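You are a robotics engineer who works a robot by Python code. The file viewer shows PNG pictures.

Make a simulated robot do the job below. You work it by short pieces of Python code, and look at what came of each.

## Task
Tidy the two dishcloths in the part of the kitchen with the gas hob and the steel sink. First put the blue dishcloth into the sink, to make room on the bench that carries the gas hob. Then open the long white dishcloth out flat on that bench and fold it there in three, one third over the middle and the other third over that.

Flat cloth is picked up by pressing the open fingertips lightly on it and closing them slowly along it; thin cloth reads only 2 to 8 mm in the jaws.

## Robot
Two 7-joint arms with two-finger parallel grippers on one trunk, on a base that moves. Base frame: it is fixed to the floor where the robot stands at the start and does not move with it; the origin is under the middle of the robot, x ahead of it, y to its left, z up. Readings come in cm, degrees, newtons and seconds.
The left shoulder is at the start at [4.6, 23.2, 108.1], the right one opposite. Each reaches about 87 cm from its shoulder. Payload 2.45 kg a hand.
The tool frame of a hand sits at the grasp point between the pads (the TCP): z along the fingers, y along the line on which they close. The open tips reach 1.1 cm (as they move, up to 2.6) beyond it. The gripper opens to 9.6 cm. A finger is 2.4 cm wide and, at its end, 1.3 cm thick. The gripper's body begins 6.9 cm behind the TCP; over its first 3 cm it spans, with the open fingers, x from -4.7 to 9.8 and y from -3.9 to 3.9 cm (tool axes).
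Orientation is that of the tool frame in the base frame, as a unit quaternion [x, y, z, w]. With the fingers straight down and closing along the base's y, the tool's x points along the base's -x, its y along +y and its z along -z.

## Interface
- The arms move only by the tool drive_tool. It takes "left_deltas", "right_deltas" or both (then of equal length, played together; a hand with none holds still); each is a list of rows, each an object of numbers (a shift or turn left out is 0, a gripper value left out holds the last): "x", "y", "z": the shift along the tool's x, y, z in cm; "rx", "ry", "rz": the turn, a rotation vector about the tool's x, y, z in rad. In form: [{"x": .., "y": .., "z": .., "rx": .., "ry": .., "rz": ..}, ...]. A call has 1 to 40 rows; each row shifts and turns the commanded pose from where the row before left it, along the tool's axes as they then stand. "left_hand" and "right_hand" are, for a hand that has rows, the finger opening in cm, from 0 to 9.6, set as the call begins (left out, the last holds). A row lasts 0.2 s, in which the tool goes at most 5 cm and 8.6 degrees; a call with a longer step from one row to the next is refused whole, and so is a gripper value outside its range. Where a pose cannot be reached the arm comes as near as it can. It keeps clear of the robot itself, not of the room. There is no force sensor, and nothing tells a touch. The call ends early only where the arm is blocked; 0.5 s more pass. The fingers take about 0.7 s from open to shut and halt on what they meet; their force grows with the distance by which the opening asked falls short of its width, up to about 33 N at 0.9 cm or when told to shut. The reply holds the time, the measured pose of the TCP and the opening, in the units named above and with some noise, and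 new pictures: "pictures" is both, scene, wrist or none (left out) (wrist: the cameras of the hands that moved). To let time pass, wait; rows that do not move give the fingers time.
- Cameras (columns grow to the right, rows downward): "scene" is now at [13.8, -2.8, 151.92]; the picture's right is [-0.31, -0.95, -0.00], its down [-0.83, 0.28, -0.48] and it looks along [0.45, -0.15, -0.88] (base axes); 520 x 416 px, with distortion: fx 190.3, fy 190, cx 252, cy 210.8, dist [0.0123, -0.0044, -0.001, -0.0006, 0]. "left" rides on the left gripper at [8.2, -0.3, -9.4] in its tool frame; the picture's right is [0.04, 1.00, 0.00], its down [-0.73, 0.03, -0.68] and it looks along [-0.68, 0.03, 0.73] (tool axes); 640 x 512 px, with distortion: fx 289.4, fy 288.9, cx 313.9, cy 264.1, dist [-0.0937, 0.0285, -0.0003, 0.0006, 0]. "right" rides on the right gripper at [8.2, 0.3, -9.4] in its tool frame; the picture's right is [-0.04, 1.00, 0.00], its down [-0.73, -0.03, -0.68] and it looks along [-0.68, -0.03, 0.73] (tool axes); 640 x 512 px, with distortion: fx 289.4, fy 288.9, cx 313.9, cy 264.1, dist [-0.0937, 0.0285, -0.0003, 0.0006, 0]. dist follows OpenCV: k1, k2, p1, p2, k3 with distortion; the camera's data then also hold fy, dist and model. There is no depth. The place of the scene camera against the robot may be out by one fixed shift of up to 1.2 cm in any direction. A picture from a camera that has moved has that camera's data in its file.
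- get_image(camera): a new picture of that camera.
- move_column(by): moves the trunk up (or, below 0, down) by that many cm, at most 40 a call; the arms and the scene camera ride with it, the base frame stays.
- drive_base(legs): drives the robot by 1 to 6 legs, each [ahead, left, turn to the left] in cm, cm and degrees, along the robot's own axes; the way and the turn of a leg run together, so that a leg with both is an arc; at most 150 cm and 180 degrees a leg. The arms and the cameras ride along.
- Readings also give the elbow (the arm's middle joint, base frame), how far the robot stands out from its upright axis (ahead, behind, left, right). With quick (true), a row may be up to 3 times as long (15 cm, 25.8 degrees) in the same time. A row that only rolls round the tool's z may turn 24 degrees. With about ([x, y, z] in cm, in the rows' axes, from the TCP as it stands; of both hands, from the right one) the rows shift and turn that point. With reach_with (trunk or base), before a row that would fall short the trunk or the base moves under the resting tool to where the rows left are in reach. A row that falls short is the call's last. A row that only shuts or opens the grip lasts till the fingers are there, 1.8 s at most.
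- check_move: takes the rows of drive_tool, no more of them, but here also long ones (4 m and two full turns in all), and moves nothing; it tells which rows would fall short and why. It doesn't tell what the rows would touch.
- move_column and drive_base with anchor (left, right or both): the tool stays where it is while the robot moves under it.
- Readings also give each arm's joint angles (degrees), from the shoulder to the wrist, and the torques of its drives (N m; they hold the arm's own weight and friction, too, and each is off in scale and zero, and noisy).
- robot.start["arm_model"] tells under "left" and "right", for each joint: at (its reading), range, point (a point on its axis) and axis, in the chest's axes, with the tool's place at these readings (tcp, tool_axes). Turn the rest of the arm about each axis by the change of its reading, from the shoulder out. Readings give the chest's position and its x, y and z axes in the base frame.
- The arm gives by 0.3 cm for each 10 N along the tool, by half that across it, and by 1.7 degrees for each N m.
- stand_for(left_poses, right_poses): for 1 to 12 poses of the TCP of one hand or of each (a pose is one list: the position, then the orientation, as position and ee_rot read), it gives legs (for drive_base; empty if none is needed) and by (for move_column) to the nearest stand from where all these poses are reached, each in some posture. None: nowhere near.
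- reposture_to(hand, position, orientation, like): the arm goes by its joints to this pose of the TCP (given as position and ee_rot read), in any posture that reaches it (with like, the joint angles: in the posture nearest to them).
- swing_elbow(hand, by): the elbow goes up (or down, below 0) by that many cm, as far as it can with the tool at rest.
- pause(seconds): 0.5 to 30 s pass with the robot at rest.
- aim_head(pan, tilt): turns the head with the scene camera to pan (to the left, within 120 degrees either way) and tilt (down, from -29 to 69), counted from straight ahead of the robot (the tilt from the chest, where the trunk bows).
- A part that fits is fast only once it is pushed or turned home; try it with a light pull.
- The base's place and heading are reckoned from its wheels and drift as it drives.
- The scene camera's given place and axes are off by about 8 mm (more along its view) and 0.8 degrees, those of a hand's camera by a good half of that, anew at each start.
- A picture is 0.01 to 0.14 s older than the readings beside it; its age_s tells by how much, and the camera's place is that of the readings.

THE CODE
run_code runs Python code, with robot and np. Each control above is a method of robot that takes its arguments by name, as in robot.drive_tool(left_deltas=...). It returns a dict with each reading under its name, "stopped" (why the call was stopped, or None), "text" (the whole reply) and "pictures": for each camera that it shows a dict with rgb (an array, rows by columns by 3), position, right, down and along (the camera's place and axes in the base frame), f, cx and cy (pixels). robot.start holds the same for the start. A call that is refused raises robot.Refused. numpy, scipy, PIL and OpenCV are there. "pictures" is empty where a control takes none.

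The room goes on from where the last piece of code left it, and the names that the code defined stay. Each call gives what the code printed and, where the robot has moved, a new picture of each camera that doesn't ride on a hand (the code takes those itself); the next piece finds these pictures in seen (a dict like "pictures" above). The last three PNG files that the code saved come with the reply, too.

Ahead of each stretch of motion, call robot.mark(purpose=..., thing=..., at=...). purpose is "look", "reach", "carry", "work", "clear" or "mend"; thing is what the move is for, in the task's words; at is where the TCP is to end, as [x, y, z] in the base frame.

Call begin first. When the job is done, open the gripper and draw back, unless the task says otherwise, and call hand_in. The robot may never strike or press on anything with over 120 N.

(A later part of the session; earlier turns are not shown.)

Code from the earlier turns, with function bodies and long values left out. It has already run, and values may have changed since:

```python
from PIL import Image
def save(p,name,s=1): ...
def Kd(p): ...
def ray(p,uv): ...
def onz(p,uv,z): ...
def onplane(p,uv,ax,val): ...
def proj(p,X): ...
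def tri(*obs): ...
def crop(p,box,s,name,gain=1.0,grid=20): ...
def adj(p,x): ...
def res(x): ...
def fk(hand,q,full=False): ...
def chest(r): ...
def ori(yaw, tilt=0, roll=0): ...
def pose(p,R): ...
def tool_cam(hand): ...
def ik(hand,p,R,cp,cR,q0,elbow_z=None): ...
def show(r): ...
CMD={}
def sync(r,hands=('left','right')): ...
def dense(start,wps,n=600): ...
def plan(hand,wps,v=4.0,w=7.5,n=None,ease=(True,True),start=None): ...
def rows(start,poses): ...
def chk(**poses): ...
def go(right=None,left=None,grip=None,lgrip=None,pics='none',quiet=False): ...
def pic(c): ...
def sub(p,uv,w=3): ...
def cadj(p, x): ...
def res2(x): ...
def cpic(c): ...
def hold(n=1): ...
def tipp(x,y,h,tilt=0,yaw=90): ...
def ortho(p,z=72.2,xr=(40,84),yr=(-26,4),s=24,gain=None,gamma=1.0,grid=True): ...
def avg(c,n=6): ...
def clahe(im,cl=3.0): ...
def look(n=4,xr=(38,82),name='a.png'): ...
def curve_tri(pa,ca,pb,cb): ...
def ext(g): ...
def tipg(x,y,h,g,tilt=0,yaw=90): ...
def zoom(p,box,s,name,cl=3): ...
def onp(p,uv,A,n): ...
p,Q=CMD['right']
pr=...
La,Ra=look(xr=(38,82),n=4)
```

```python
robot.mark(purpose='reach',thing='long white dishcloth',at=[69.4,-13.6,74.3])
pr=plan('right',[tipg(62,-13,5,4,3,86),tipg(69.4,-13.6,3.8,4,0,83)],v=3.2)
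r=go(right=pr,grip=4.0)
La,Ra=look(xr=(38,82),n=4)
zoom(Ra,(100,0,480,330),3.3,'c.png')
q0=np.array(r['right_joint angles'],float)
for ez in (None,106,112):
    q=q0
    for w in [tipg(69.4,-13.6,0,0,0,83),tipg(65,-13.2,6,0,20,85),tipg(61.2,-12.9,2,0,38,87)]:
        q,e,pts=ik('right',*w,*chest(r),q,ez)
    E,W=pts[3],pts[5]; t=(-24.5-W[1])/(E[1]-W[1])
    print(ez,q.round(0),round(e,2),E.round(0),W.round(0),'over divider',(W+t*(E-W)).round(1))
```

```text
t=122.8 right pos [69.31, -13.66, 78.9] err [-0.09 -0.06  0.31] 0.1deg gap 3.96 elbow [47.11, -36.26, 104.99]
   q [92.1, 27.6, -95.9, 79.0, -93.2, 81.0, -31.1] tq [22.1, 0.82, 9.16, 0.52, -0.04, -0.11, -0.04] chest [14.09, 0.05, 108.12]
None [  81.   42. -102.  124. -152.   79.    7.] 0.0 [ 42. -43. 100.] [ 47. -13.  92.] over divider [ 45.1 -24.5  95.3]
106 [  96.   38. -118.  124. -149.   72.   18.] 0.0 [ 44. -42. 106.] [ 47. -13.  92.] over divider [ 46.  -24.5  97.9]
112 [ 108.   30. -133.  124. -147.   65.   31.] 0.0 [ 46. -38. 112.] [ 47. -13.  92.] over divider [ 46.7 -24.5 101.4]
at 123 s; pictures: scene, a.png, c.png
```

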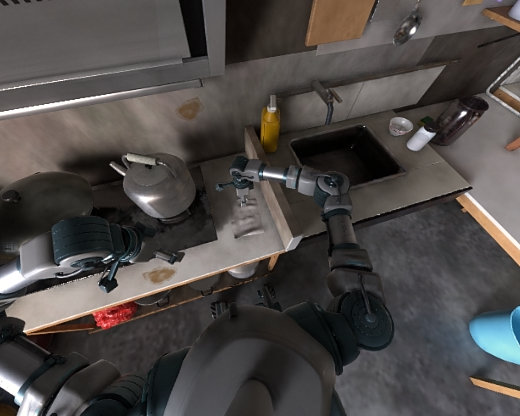

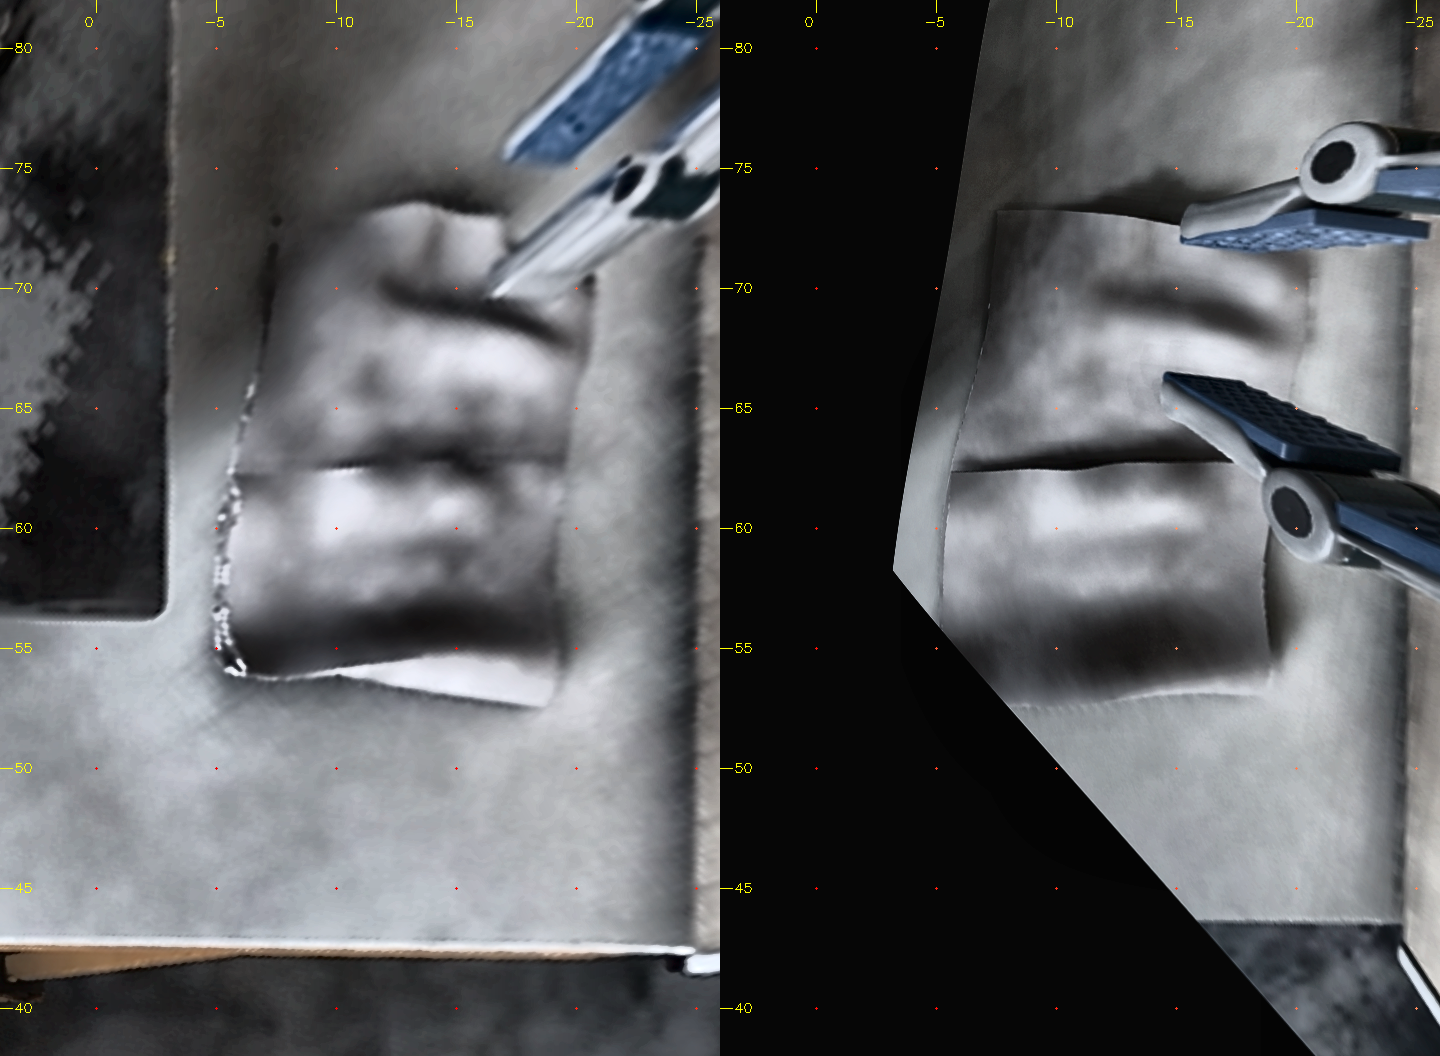

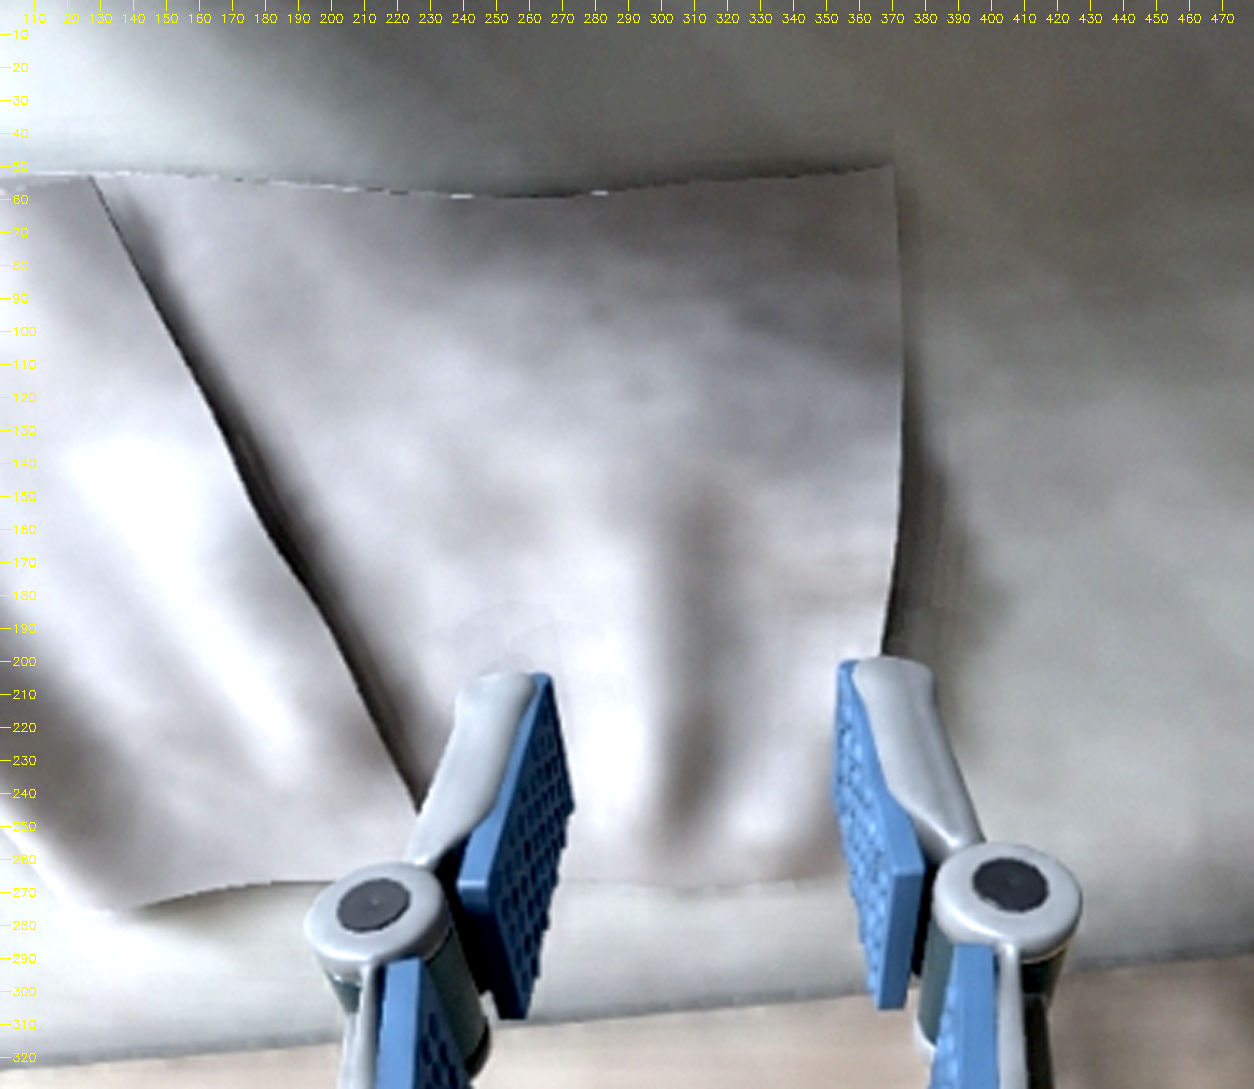

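```python
r=go(right=plan('right',[tipg(69.75,-13.75,-.55,4,0,83)],v=1.6))
for g in (2.8,1.5,0.0):
    r=go(right=hold(),grip=g,quiet=True)
La,Ra=look(xr=(40,84),n=4)
zoom(Ra,(40,0,480,330),2.8,'c.png')
```

```text
t=124.2 right pos [69.72, -13.78, 74.77] err [-0.03 -0.03  0.53] 0.4deg gap 3.96 elbow [47.07, -35.48, 102.67]
   q [88.4, 26.2, -97.0, 75.4, -95.5, 77.3, -32.6] tq [18.91, -0.48, 7.7, 0.4, 0.05, -0.26, -0.08] chest [13.95, -0.01, 108.34]
t=125.0 right pos [69.7, -13.73, 74.74] err [-0.05  0.02  0.5 ] 0.5deg gap 2.8 elbow [47.07, -35.48, 102.67]
t=125.8 right pos [69.75, -13.77, 74.74] err [ 0.   -0.02  0.5 ] 0.5deg gap 1.44 elbow [47.17, -35.77, 102.74]
t=127.0 right pos [69.8, -13.78, 74.62] err [ 0.05 -0.03  0.38] 0.5deg gap 0.24 elbow [47.44, -35.79, 102.73]
at 127 s; pictures: scene, a.png, c.png
```

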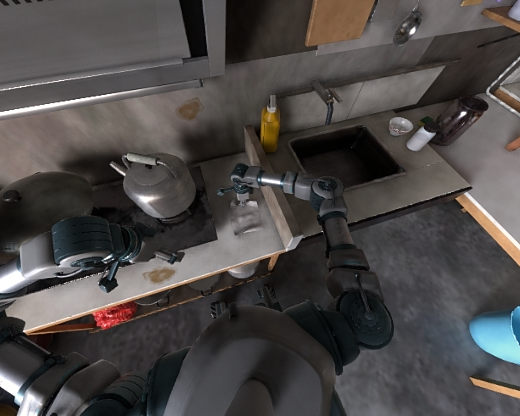

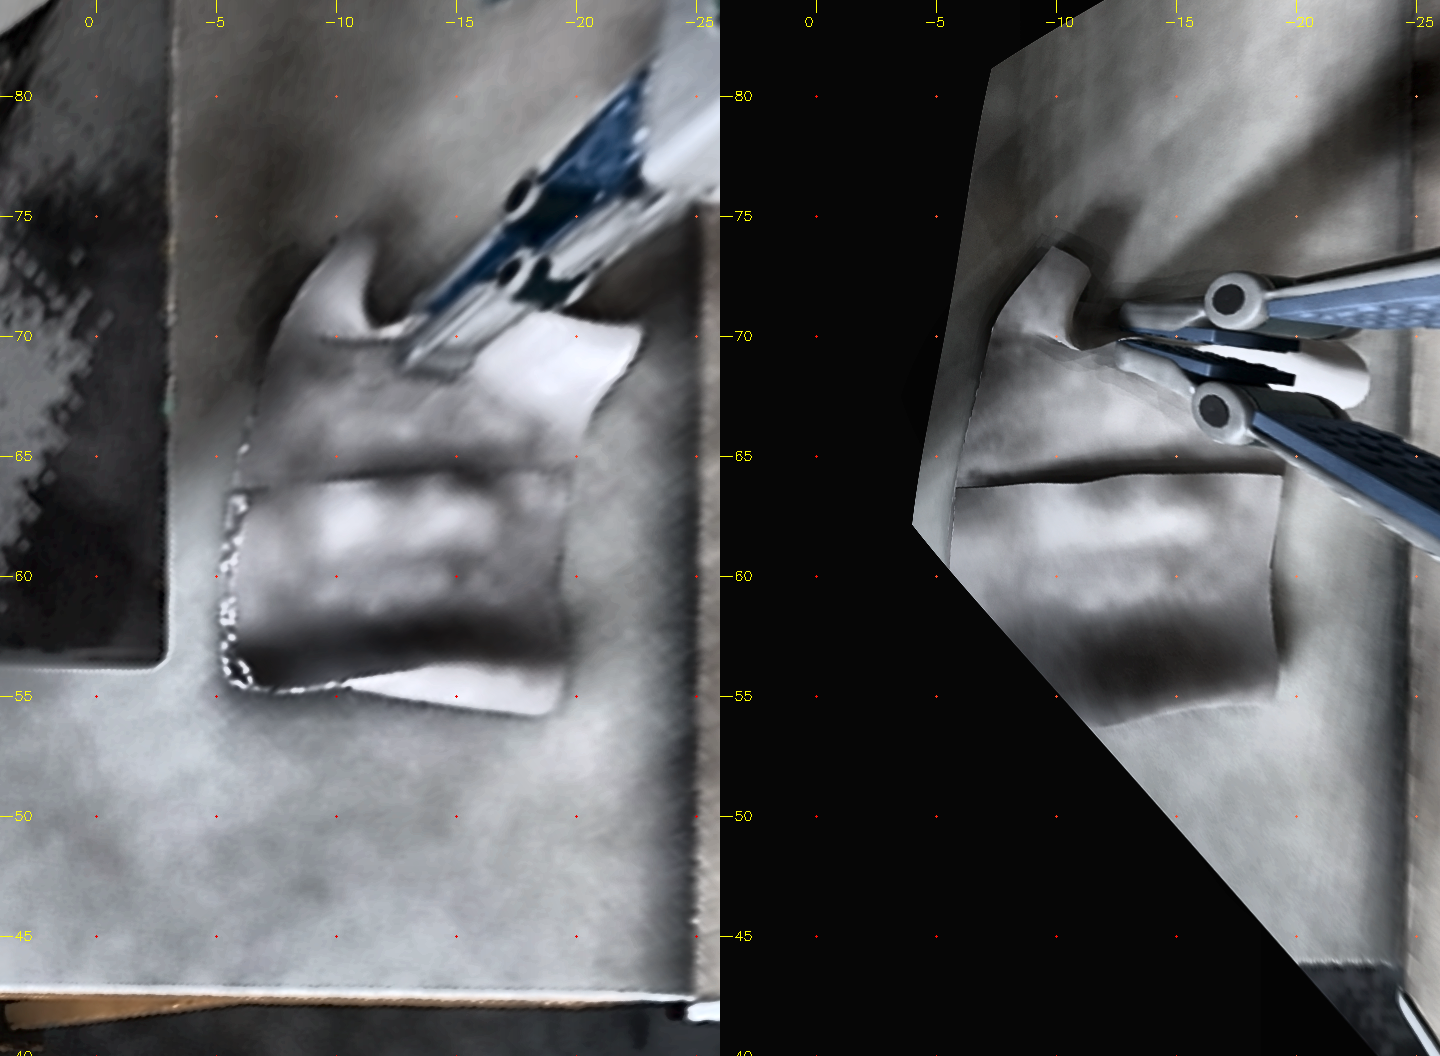

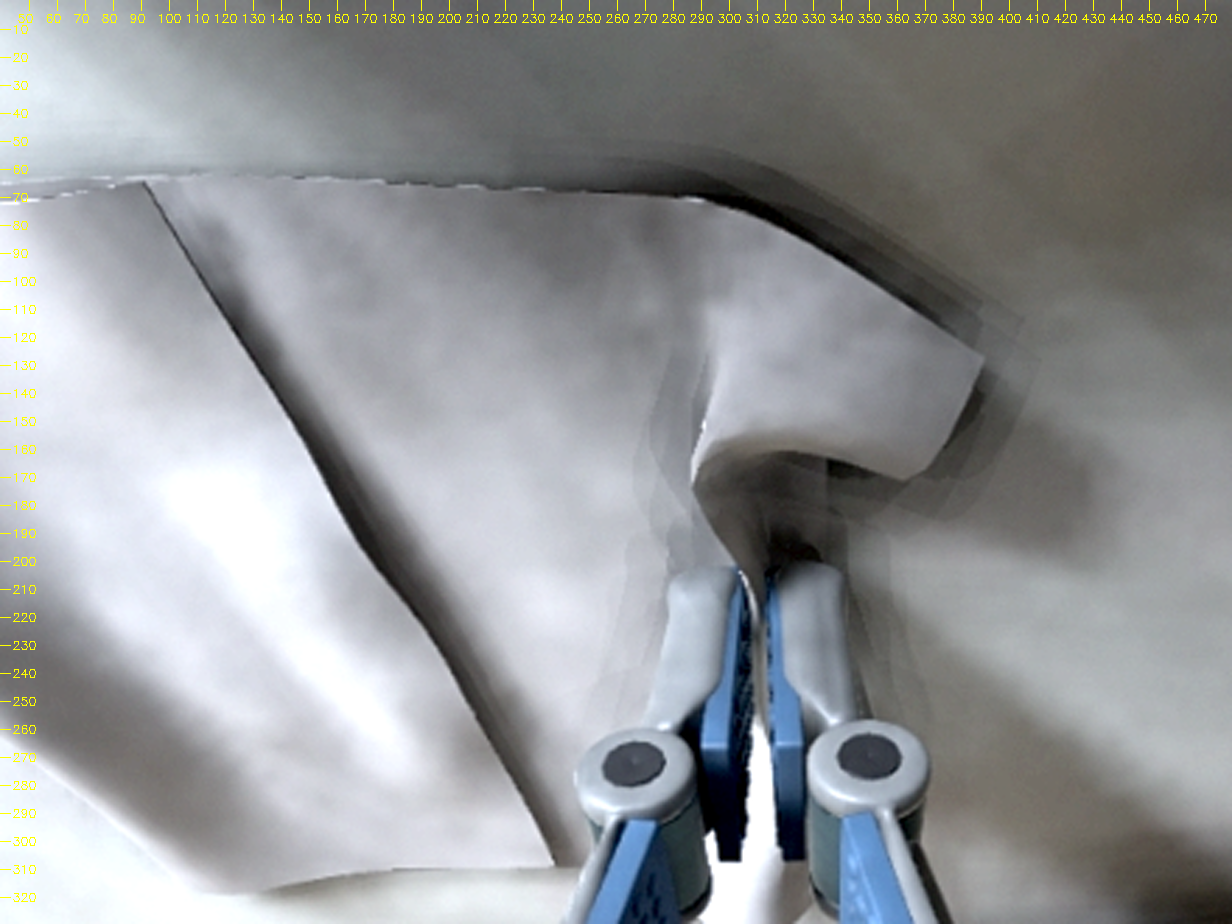

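```python
Rw=[tipg(68.9,-13.65,3,0,0,83),tipg(66.9,-13.4,5.2,0,8,84),tipg(64.4,-13.1,5.9,0,20,85),tipg(62,-12.85,4.7,0,31,86),tipg(60.6,-12.7,2.1,0,38,86)]
pr=plan('right',Rw,v=1.5,w=5); print(len(pr)); chk(right=pr)
robot.mark(purpose='work',thing='long white dishcloth',at=[59.1,-12.7,76.3])
r=go(right=pr)
La,Ra=look(xr=(40,84),n=4)
zoom(La,(220,110,360,240),8,'b.png'); crop(Ra,(100,0,560,330),2.8,'c.png',1.3,20)
```

```text
14
every row is in reach
t=130.2 right pos [59.05, -12.81, 76.5] err [-0.04 -0.11  0.22] 0.4deg gap 0.24 elbow [43.18, -43.31, 102.0]
   q [86.2, 40.2, -107.1, 125.7, -150.5, 78.7, 12.3] tq [16.19, 0.65, 8.62, 2.45, -0.79, 0.16, -0.04] chest [13.96, -0.04, 108.33]
at 130 s; pictures: scene, a.png, b.png, c.png
```

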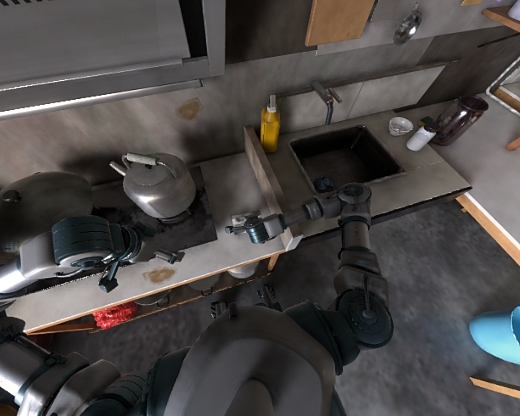

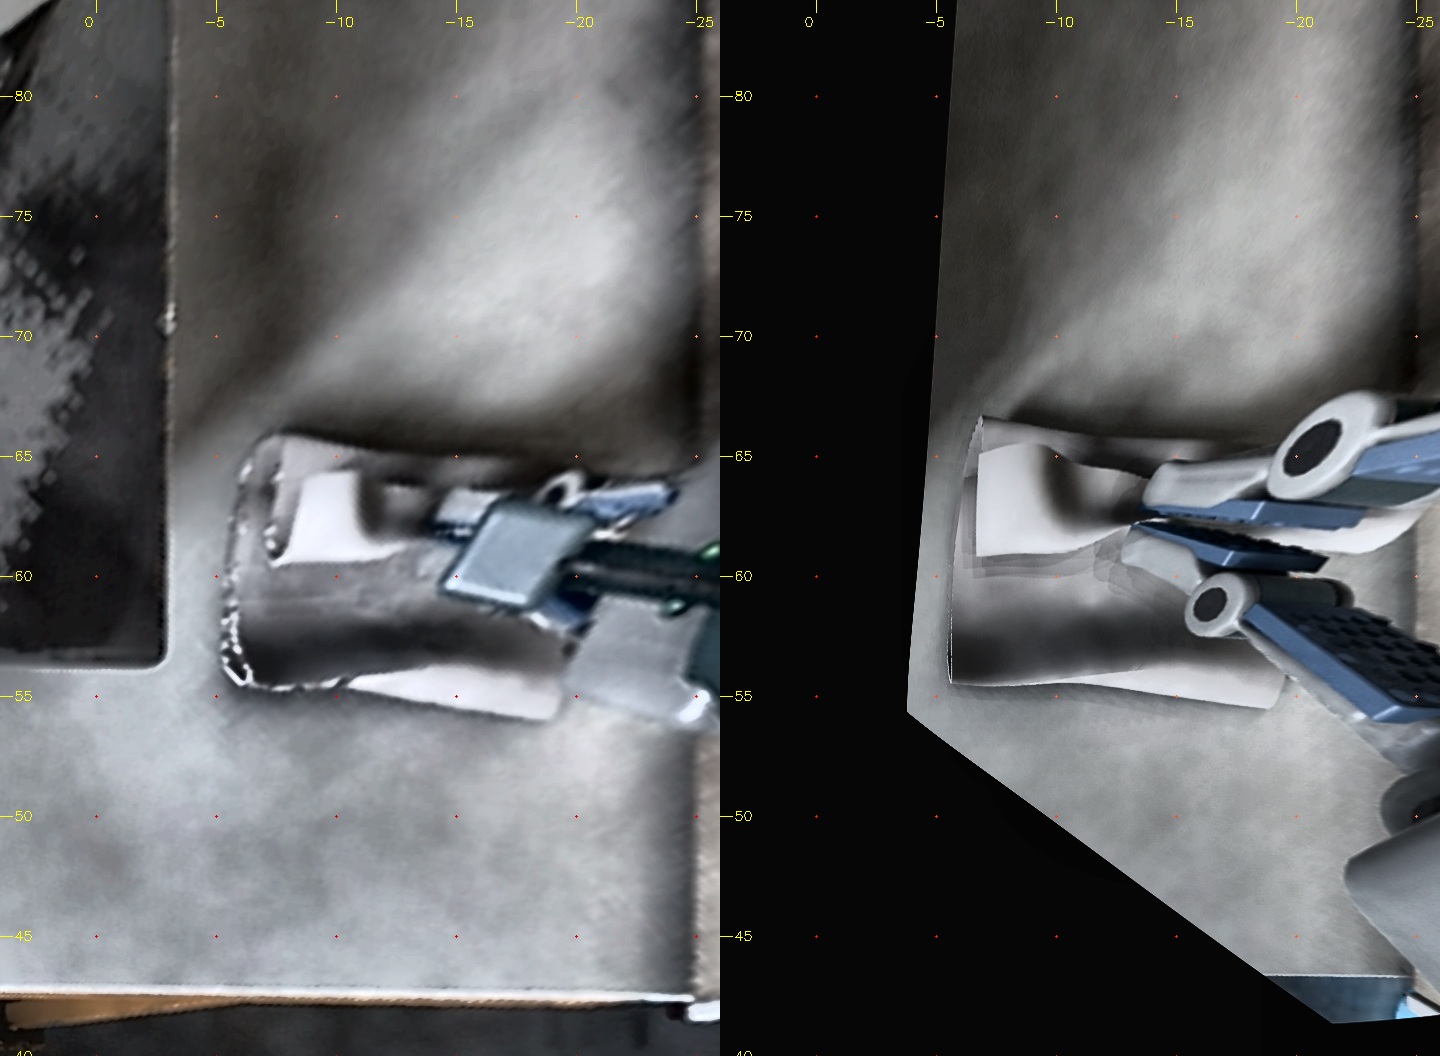

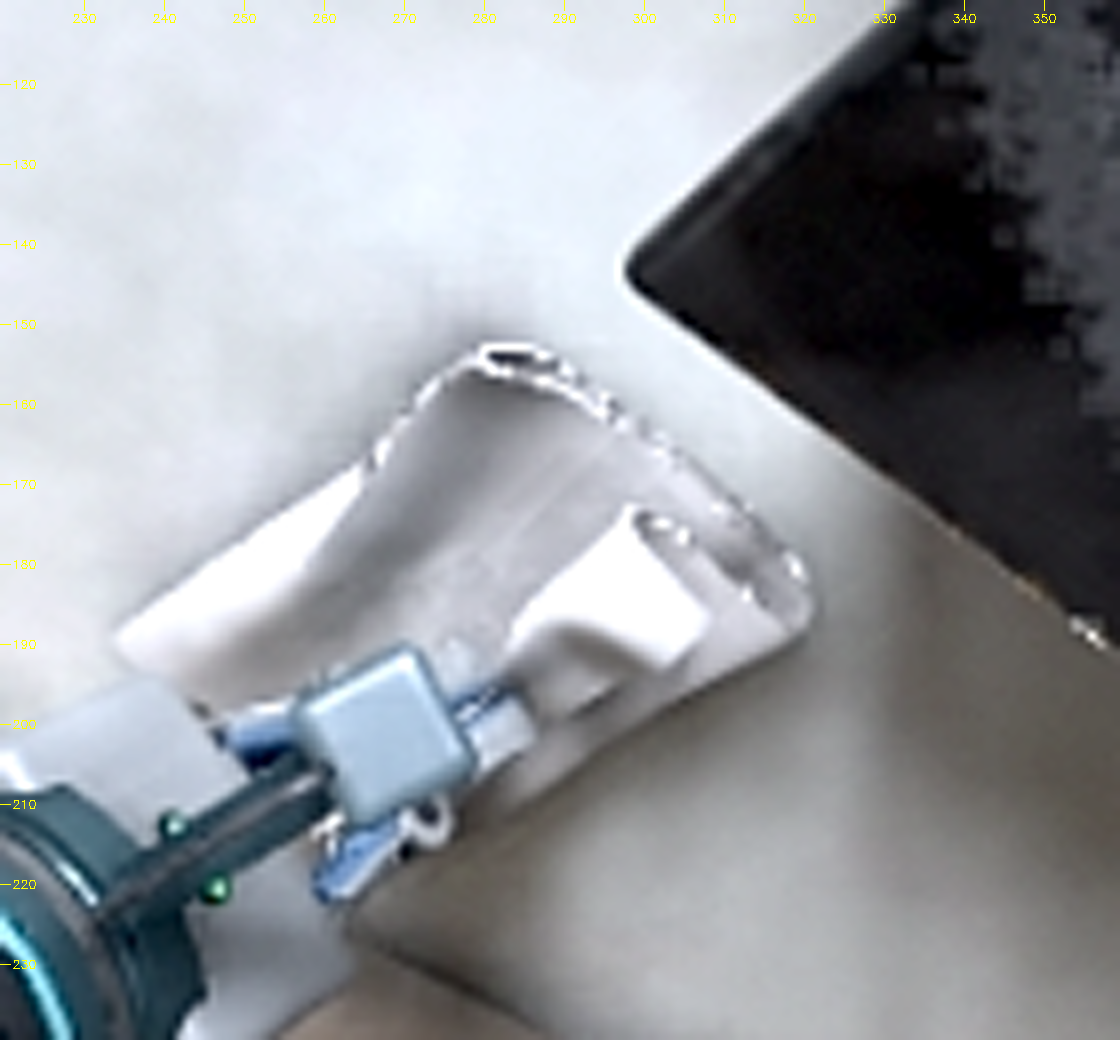

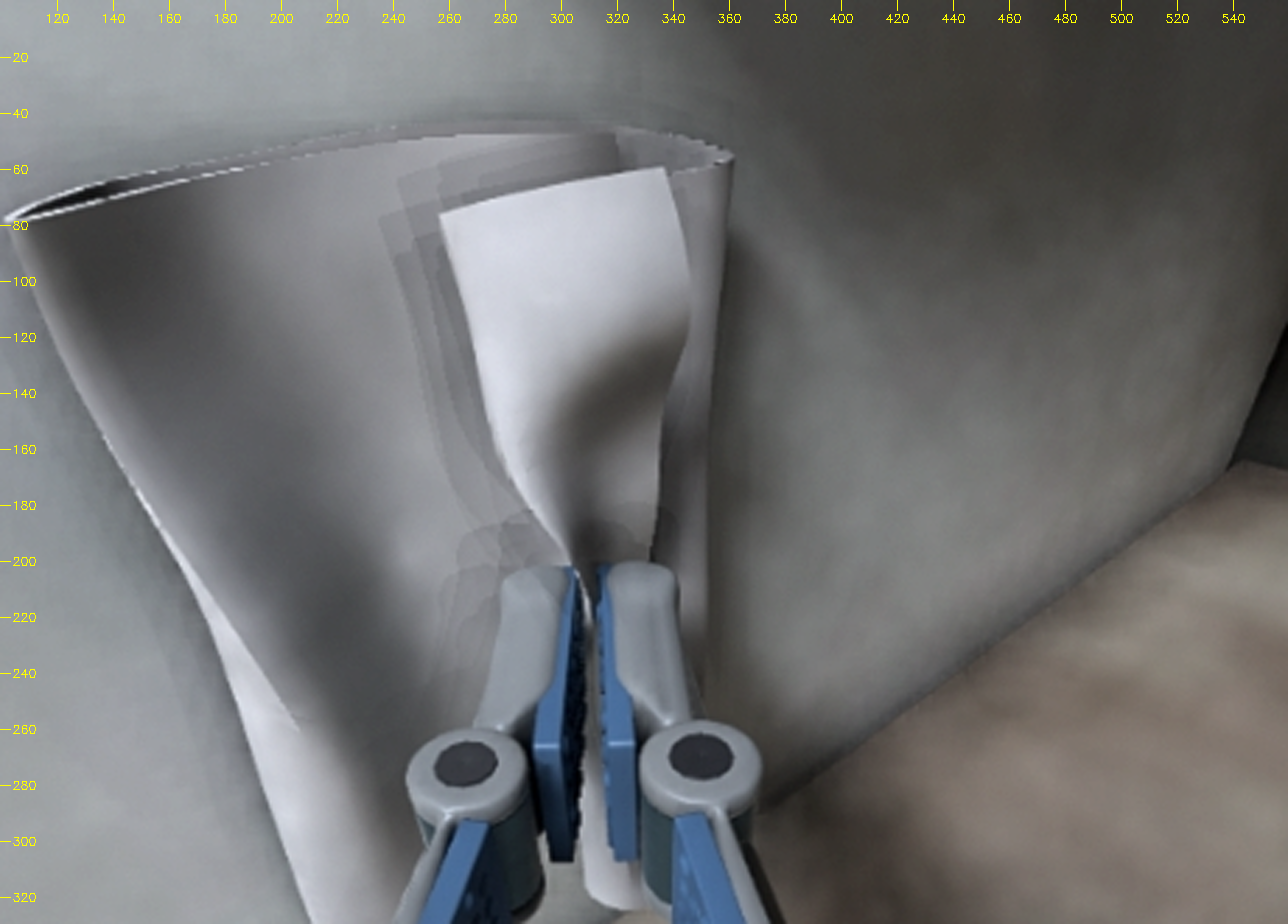

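```python
robot.mark(purpose='clear',thing='long white dishcloth',at=[55.5,-12.4,80])
r=go(right=plan('right',[tipg(60.4,-12.5,2.4,3,38,86)],n=2),grip=3.0,quiet=True)
r=go(right=plan('right',[tipg(58.7,-12.4,4.1,3,35,86),tipg(57.3,-12.4,6.2,3,28,86)],v=1.6))
La,Ra=look(xr=(40,84),n=4)
zoom(La,(220,110,360,240),8,'b.png'); crop(Ra,(100,0,560,330),2.8,'c.png',1.3,20)
```

```text
t=131.0 right pos [58.86, -12.58, 76.86] err [ 0.06 -0.08  0.17] 0.2deg gap 3.05 elbow [42.91, -43.19, 101.86]
t=132.7 right pos [55.85, -12.42, 80.94] err [-0.23 -0.02  0.2 ] 0.3deg gap 3.05 elbow [42.94, -43.86, 105.34]
   q [92.7, 41.5, -102.4, 130.5, -131.5, 81.9, 8.7] tq [16.34, 0.11, 8.71, 1.2, -0.52, 0.1, -0.08] chest [13.93, 0.04, 108.09]
at 133 s; pictures: scene, a.png, b.png, c.png
```

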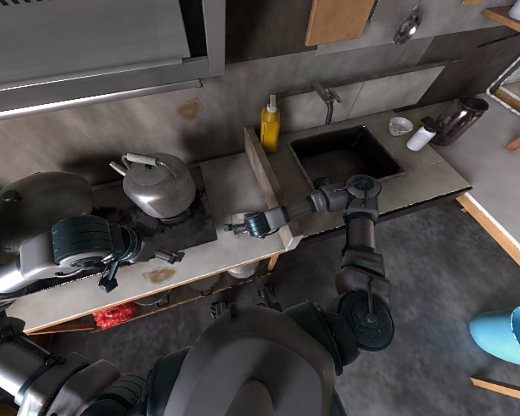

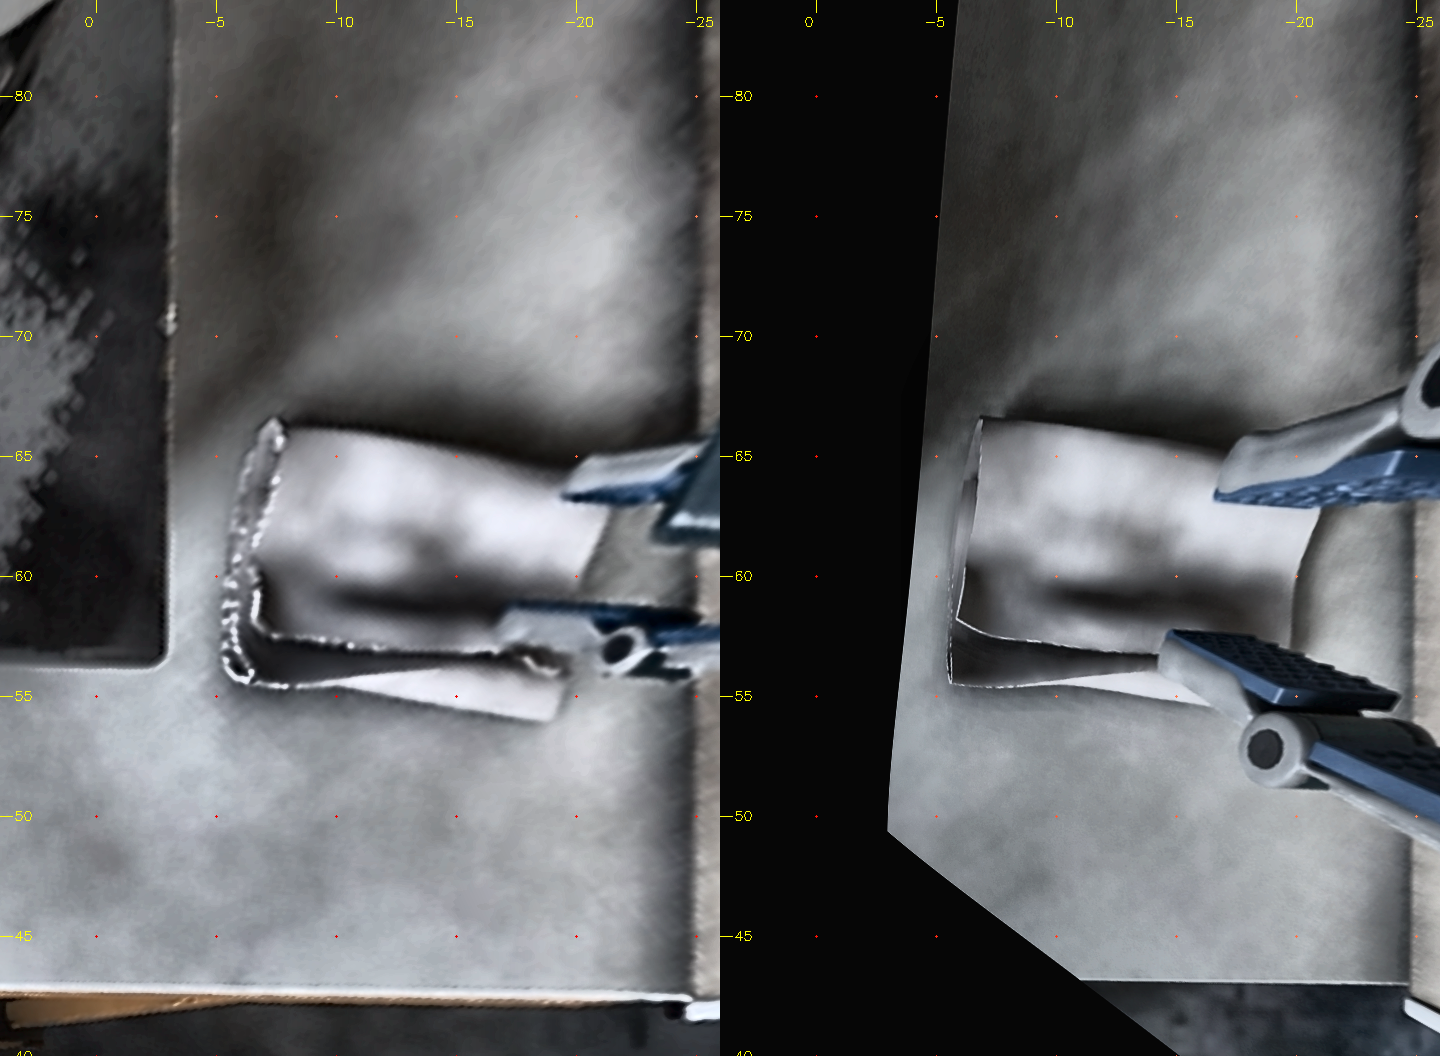

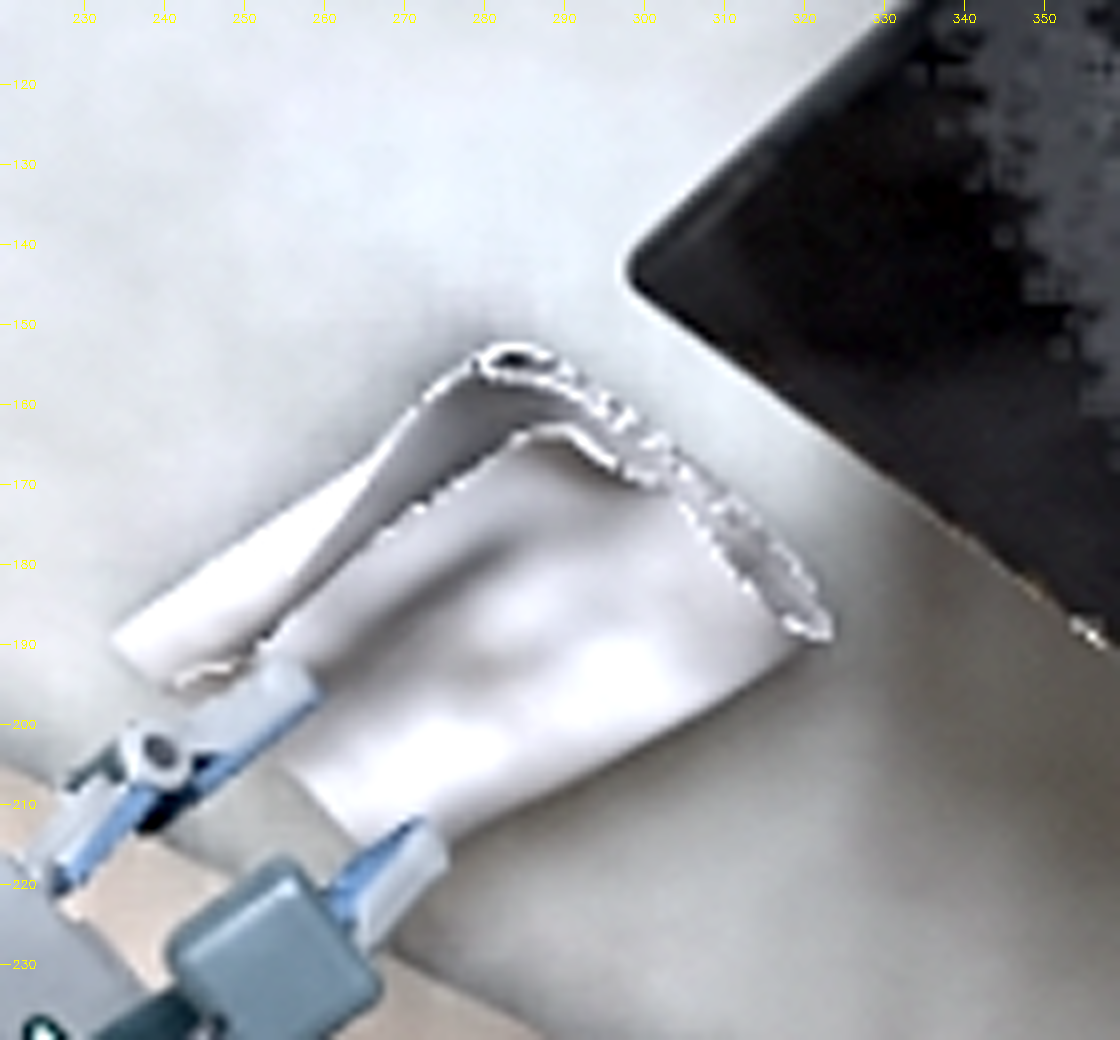

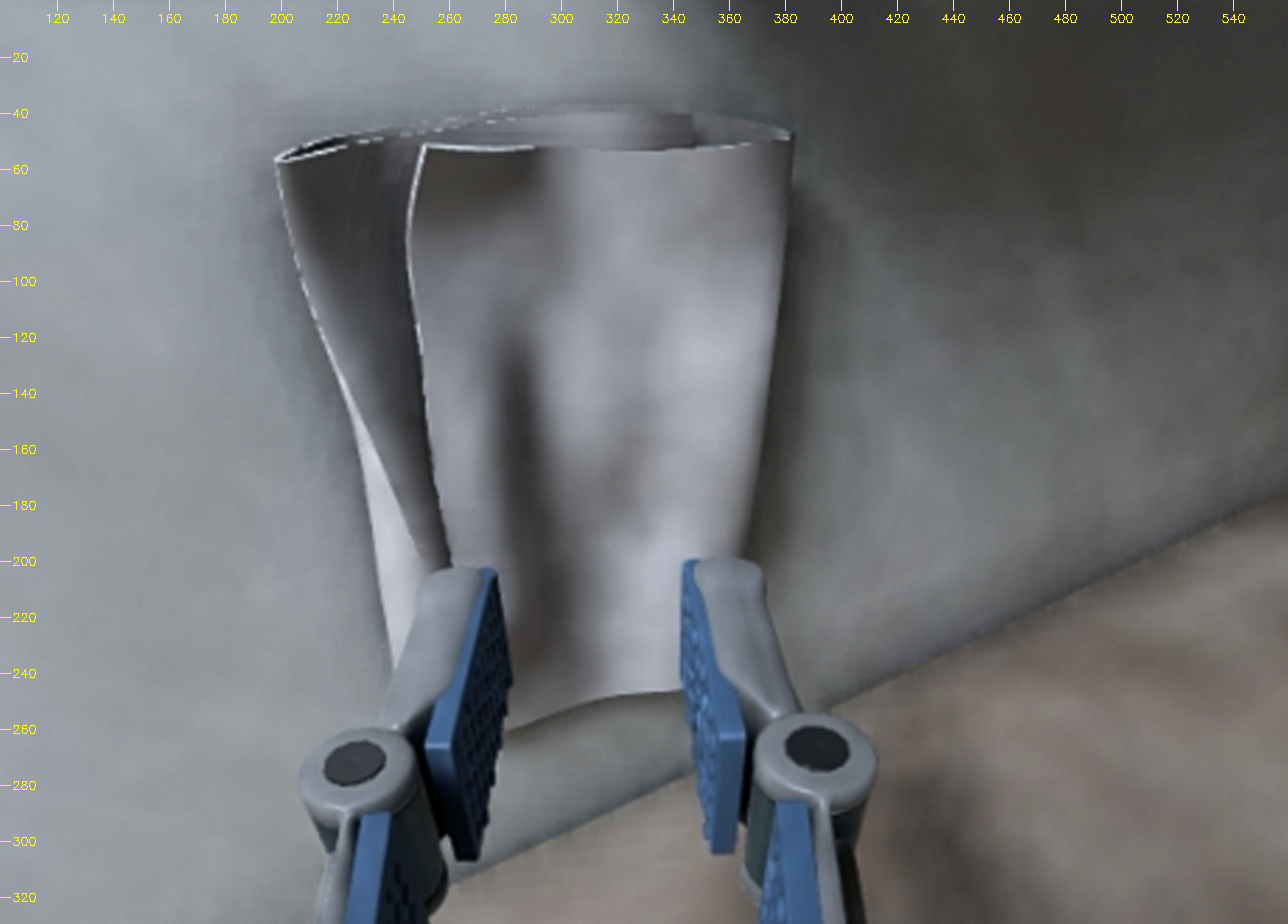

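```python
print('top flap L corner',tri((La,(289,162.5)),(Ra,(251,51.5))))
print('fold2 L',tri((La,(323,187.5)),(Ra,(383,48))))
print('fold1 L',tri((La,(279.5,154.5)),(Ra,(198,57))))
curve_tri(La,[(282,165.5),(274,172),(266,178),(259,184)],Ra,[(251,51.5),(246,70),(246,90),(249,115),(252,150),(256,180),(261,202),(266,230)])
curve_tri(La,[(312,193.5),(300,200),(288,206.5)],Ra,[(383,48),(380,90),(376,130),(370,170),(364,200),(360,230)])
print('fold1 R',onz(La,(233.5,189),72.6).round(1),'top flap R corner',onz(La,(241,195),73.3).round(1))
```

```text
top flap L corner (array([57.61, -5.83, 73.27]), [0.28, 0.28])
fold2 L (array([65.98, -6.76, 72.73]), [0.19, 0.19])
fold1 L (array([55.3 , -5.59, 73.2 ]), [0.1, 0.1])
(282, 165.5) [[57.49, -8.16, 71.95]]
(274, 172) [[57.07, -9.84, 72.52]]
(266, 178) [[56.73, -11.78, 72.74]]
(259, 184) [[56.59, -13.81, 72.82]]
(312, 193.5) [[103.38, -53.76, 18.62]]
(300, 200) [[96.75, -53.81, 26.51]]
(288, 206.5) [[97.18, -63.02, 24.22]]
fold1 R [ 53.8 -18.4  72.6] top flap R corner [ 55.4 -18.1  73.3]
at 133 s; pictures: none, as the robot has not moved
```

```python
pr=plan('right',[((52,-13,91),ori(88,16)),((46,-20,101),ori(95,5)),((42,-30,104),ori(105,0))],v=4); chk(right=pr)
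robot.mark(purpose='clear',thing='long white dishcloth',at=[42,-30,104])
r=go(right=pr,grip=9.6)
La=avg('left',6); Sa=avg('scene',6)
Image.fromarray(np.hstack([ortho(La,xr=(44,76),gain=1.3),ortho(Sa,xr=(44,76),gain=1.3)])).save('a.png')
crop(Sa,(110,80,450,280),4,'b.png',1.5,20); save(La,'c.png',2)
```

```text
every row is in reach
t=135.4 right pos [41.96, -30.07, 104.31] err [-0.04 -0.07  0.31] 0.4deg gap 9.58 elbow [26.64, -55.41, 112.87]
   q [117.2, 74.2, -75.3, 133.5, -61.8, 109.9, -39.8] tq [9.4, -3.94, 6.54, -2.75, -0.06, 0.06, -0.04] chest [13.84, -0.13, 108.35]
at 135 s; pictures: scene, a.png, b.png, c.png
```

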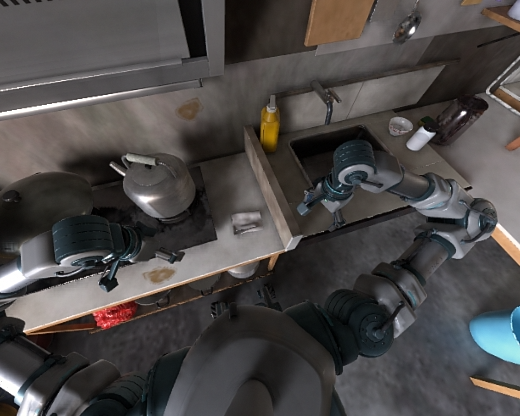

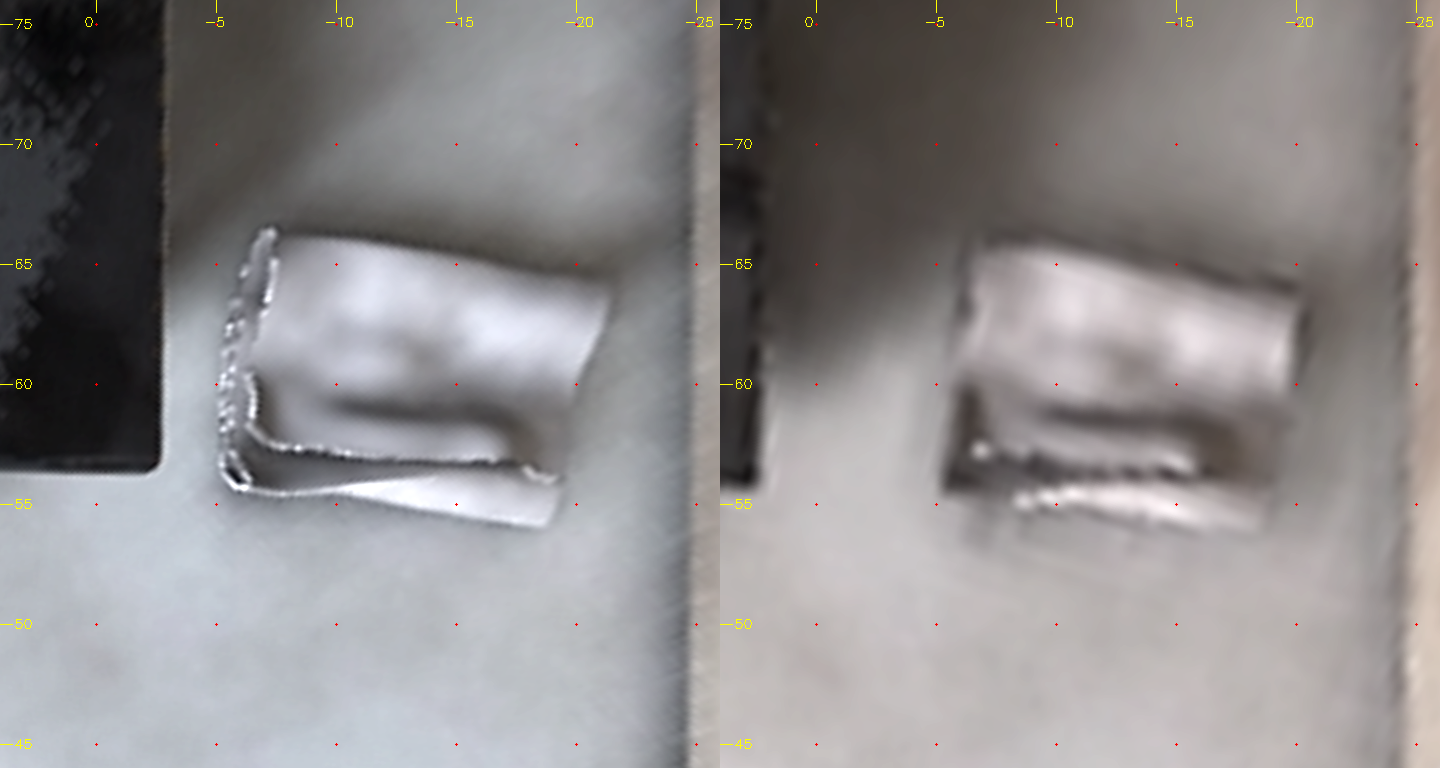

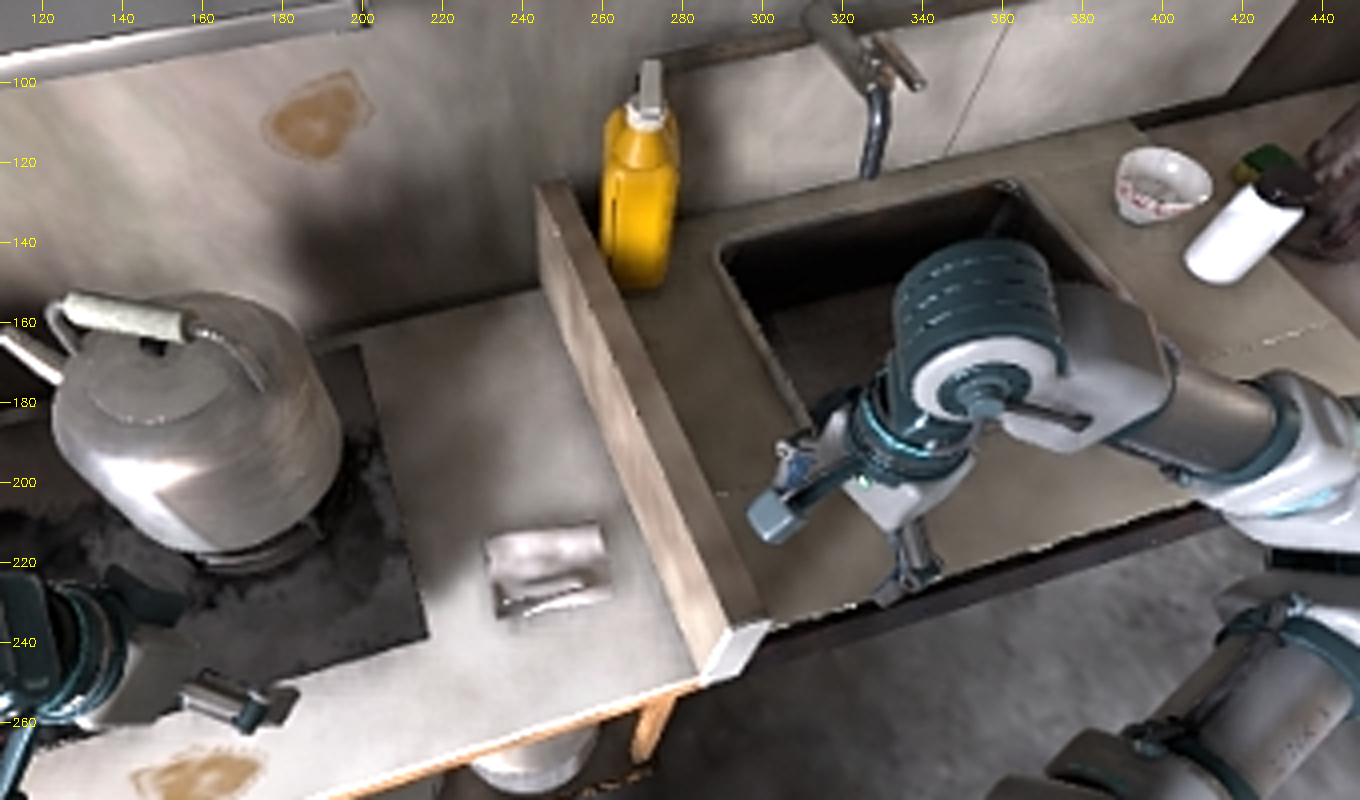

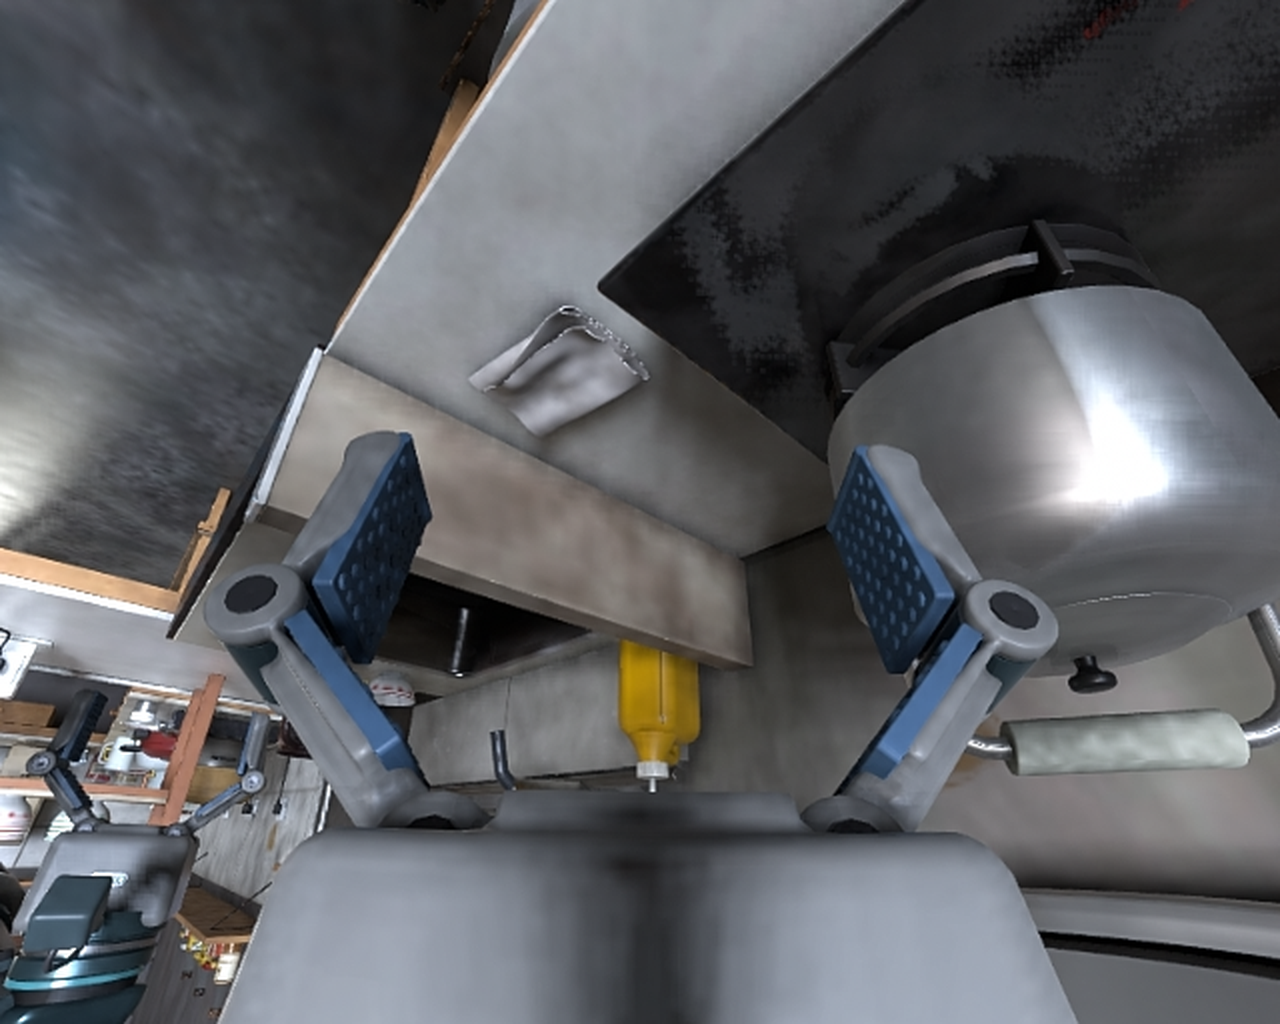

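Request:
hand_in()

```text
Handed in.
```

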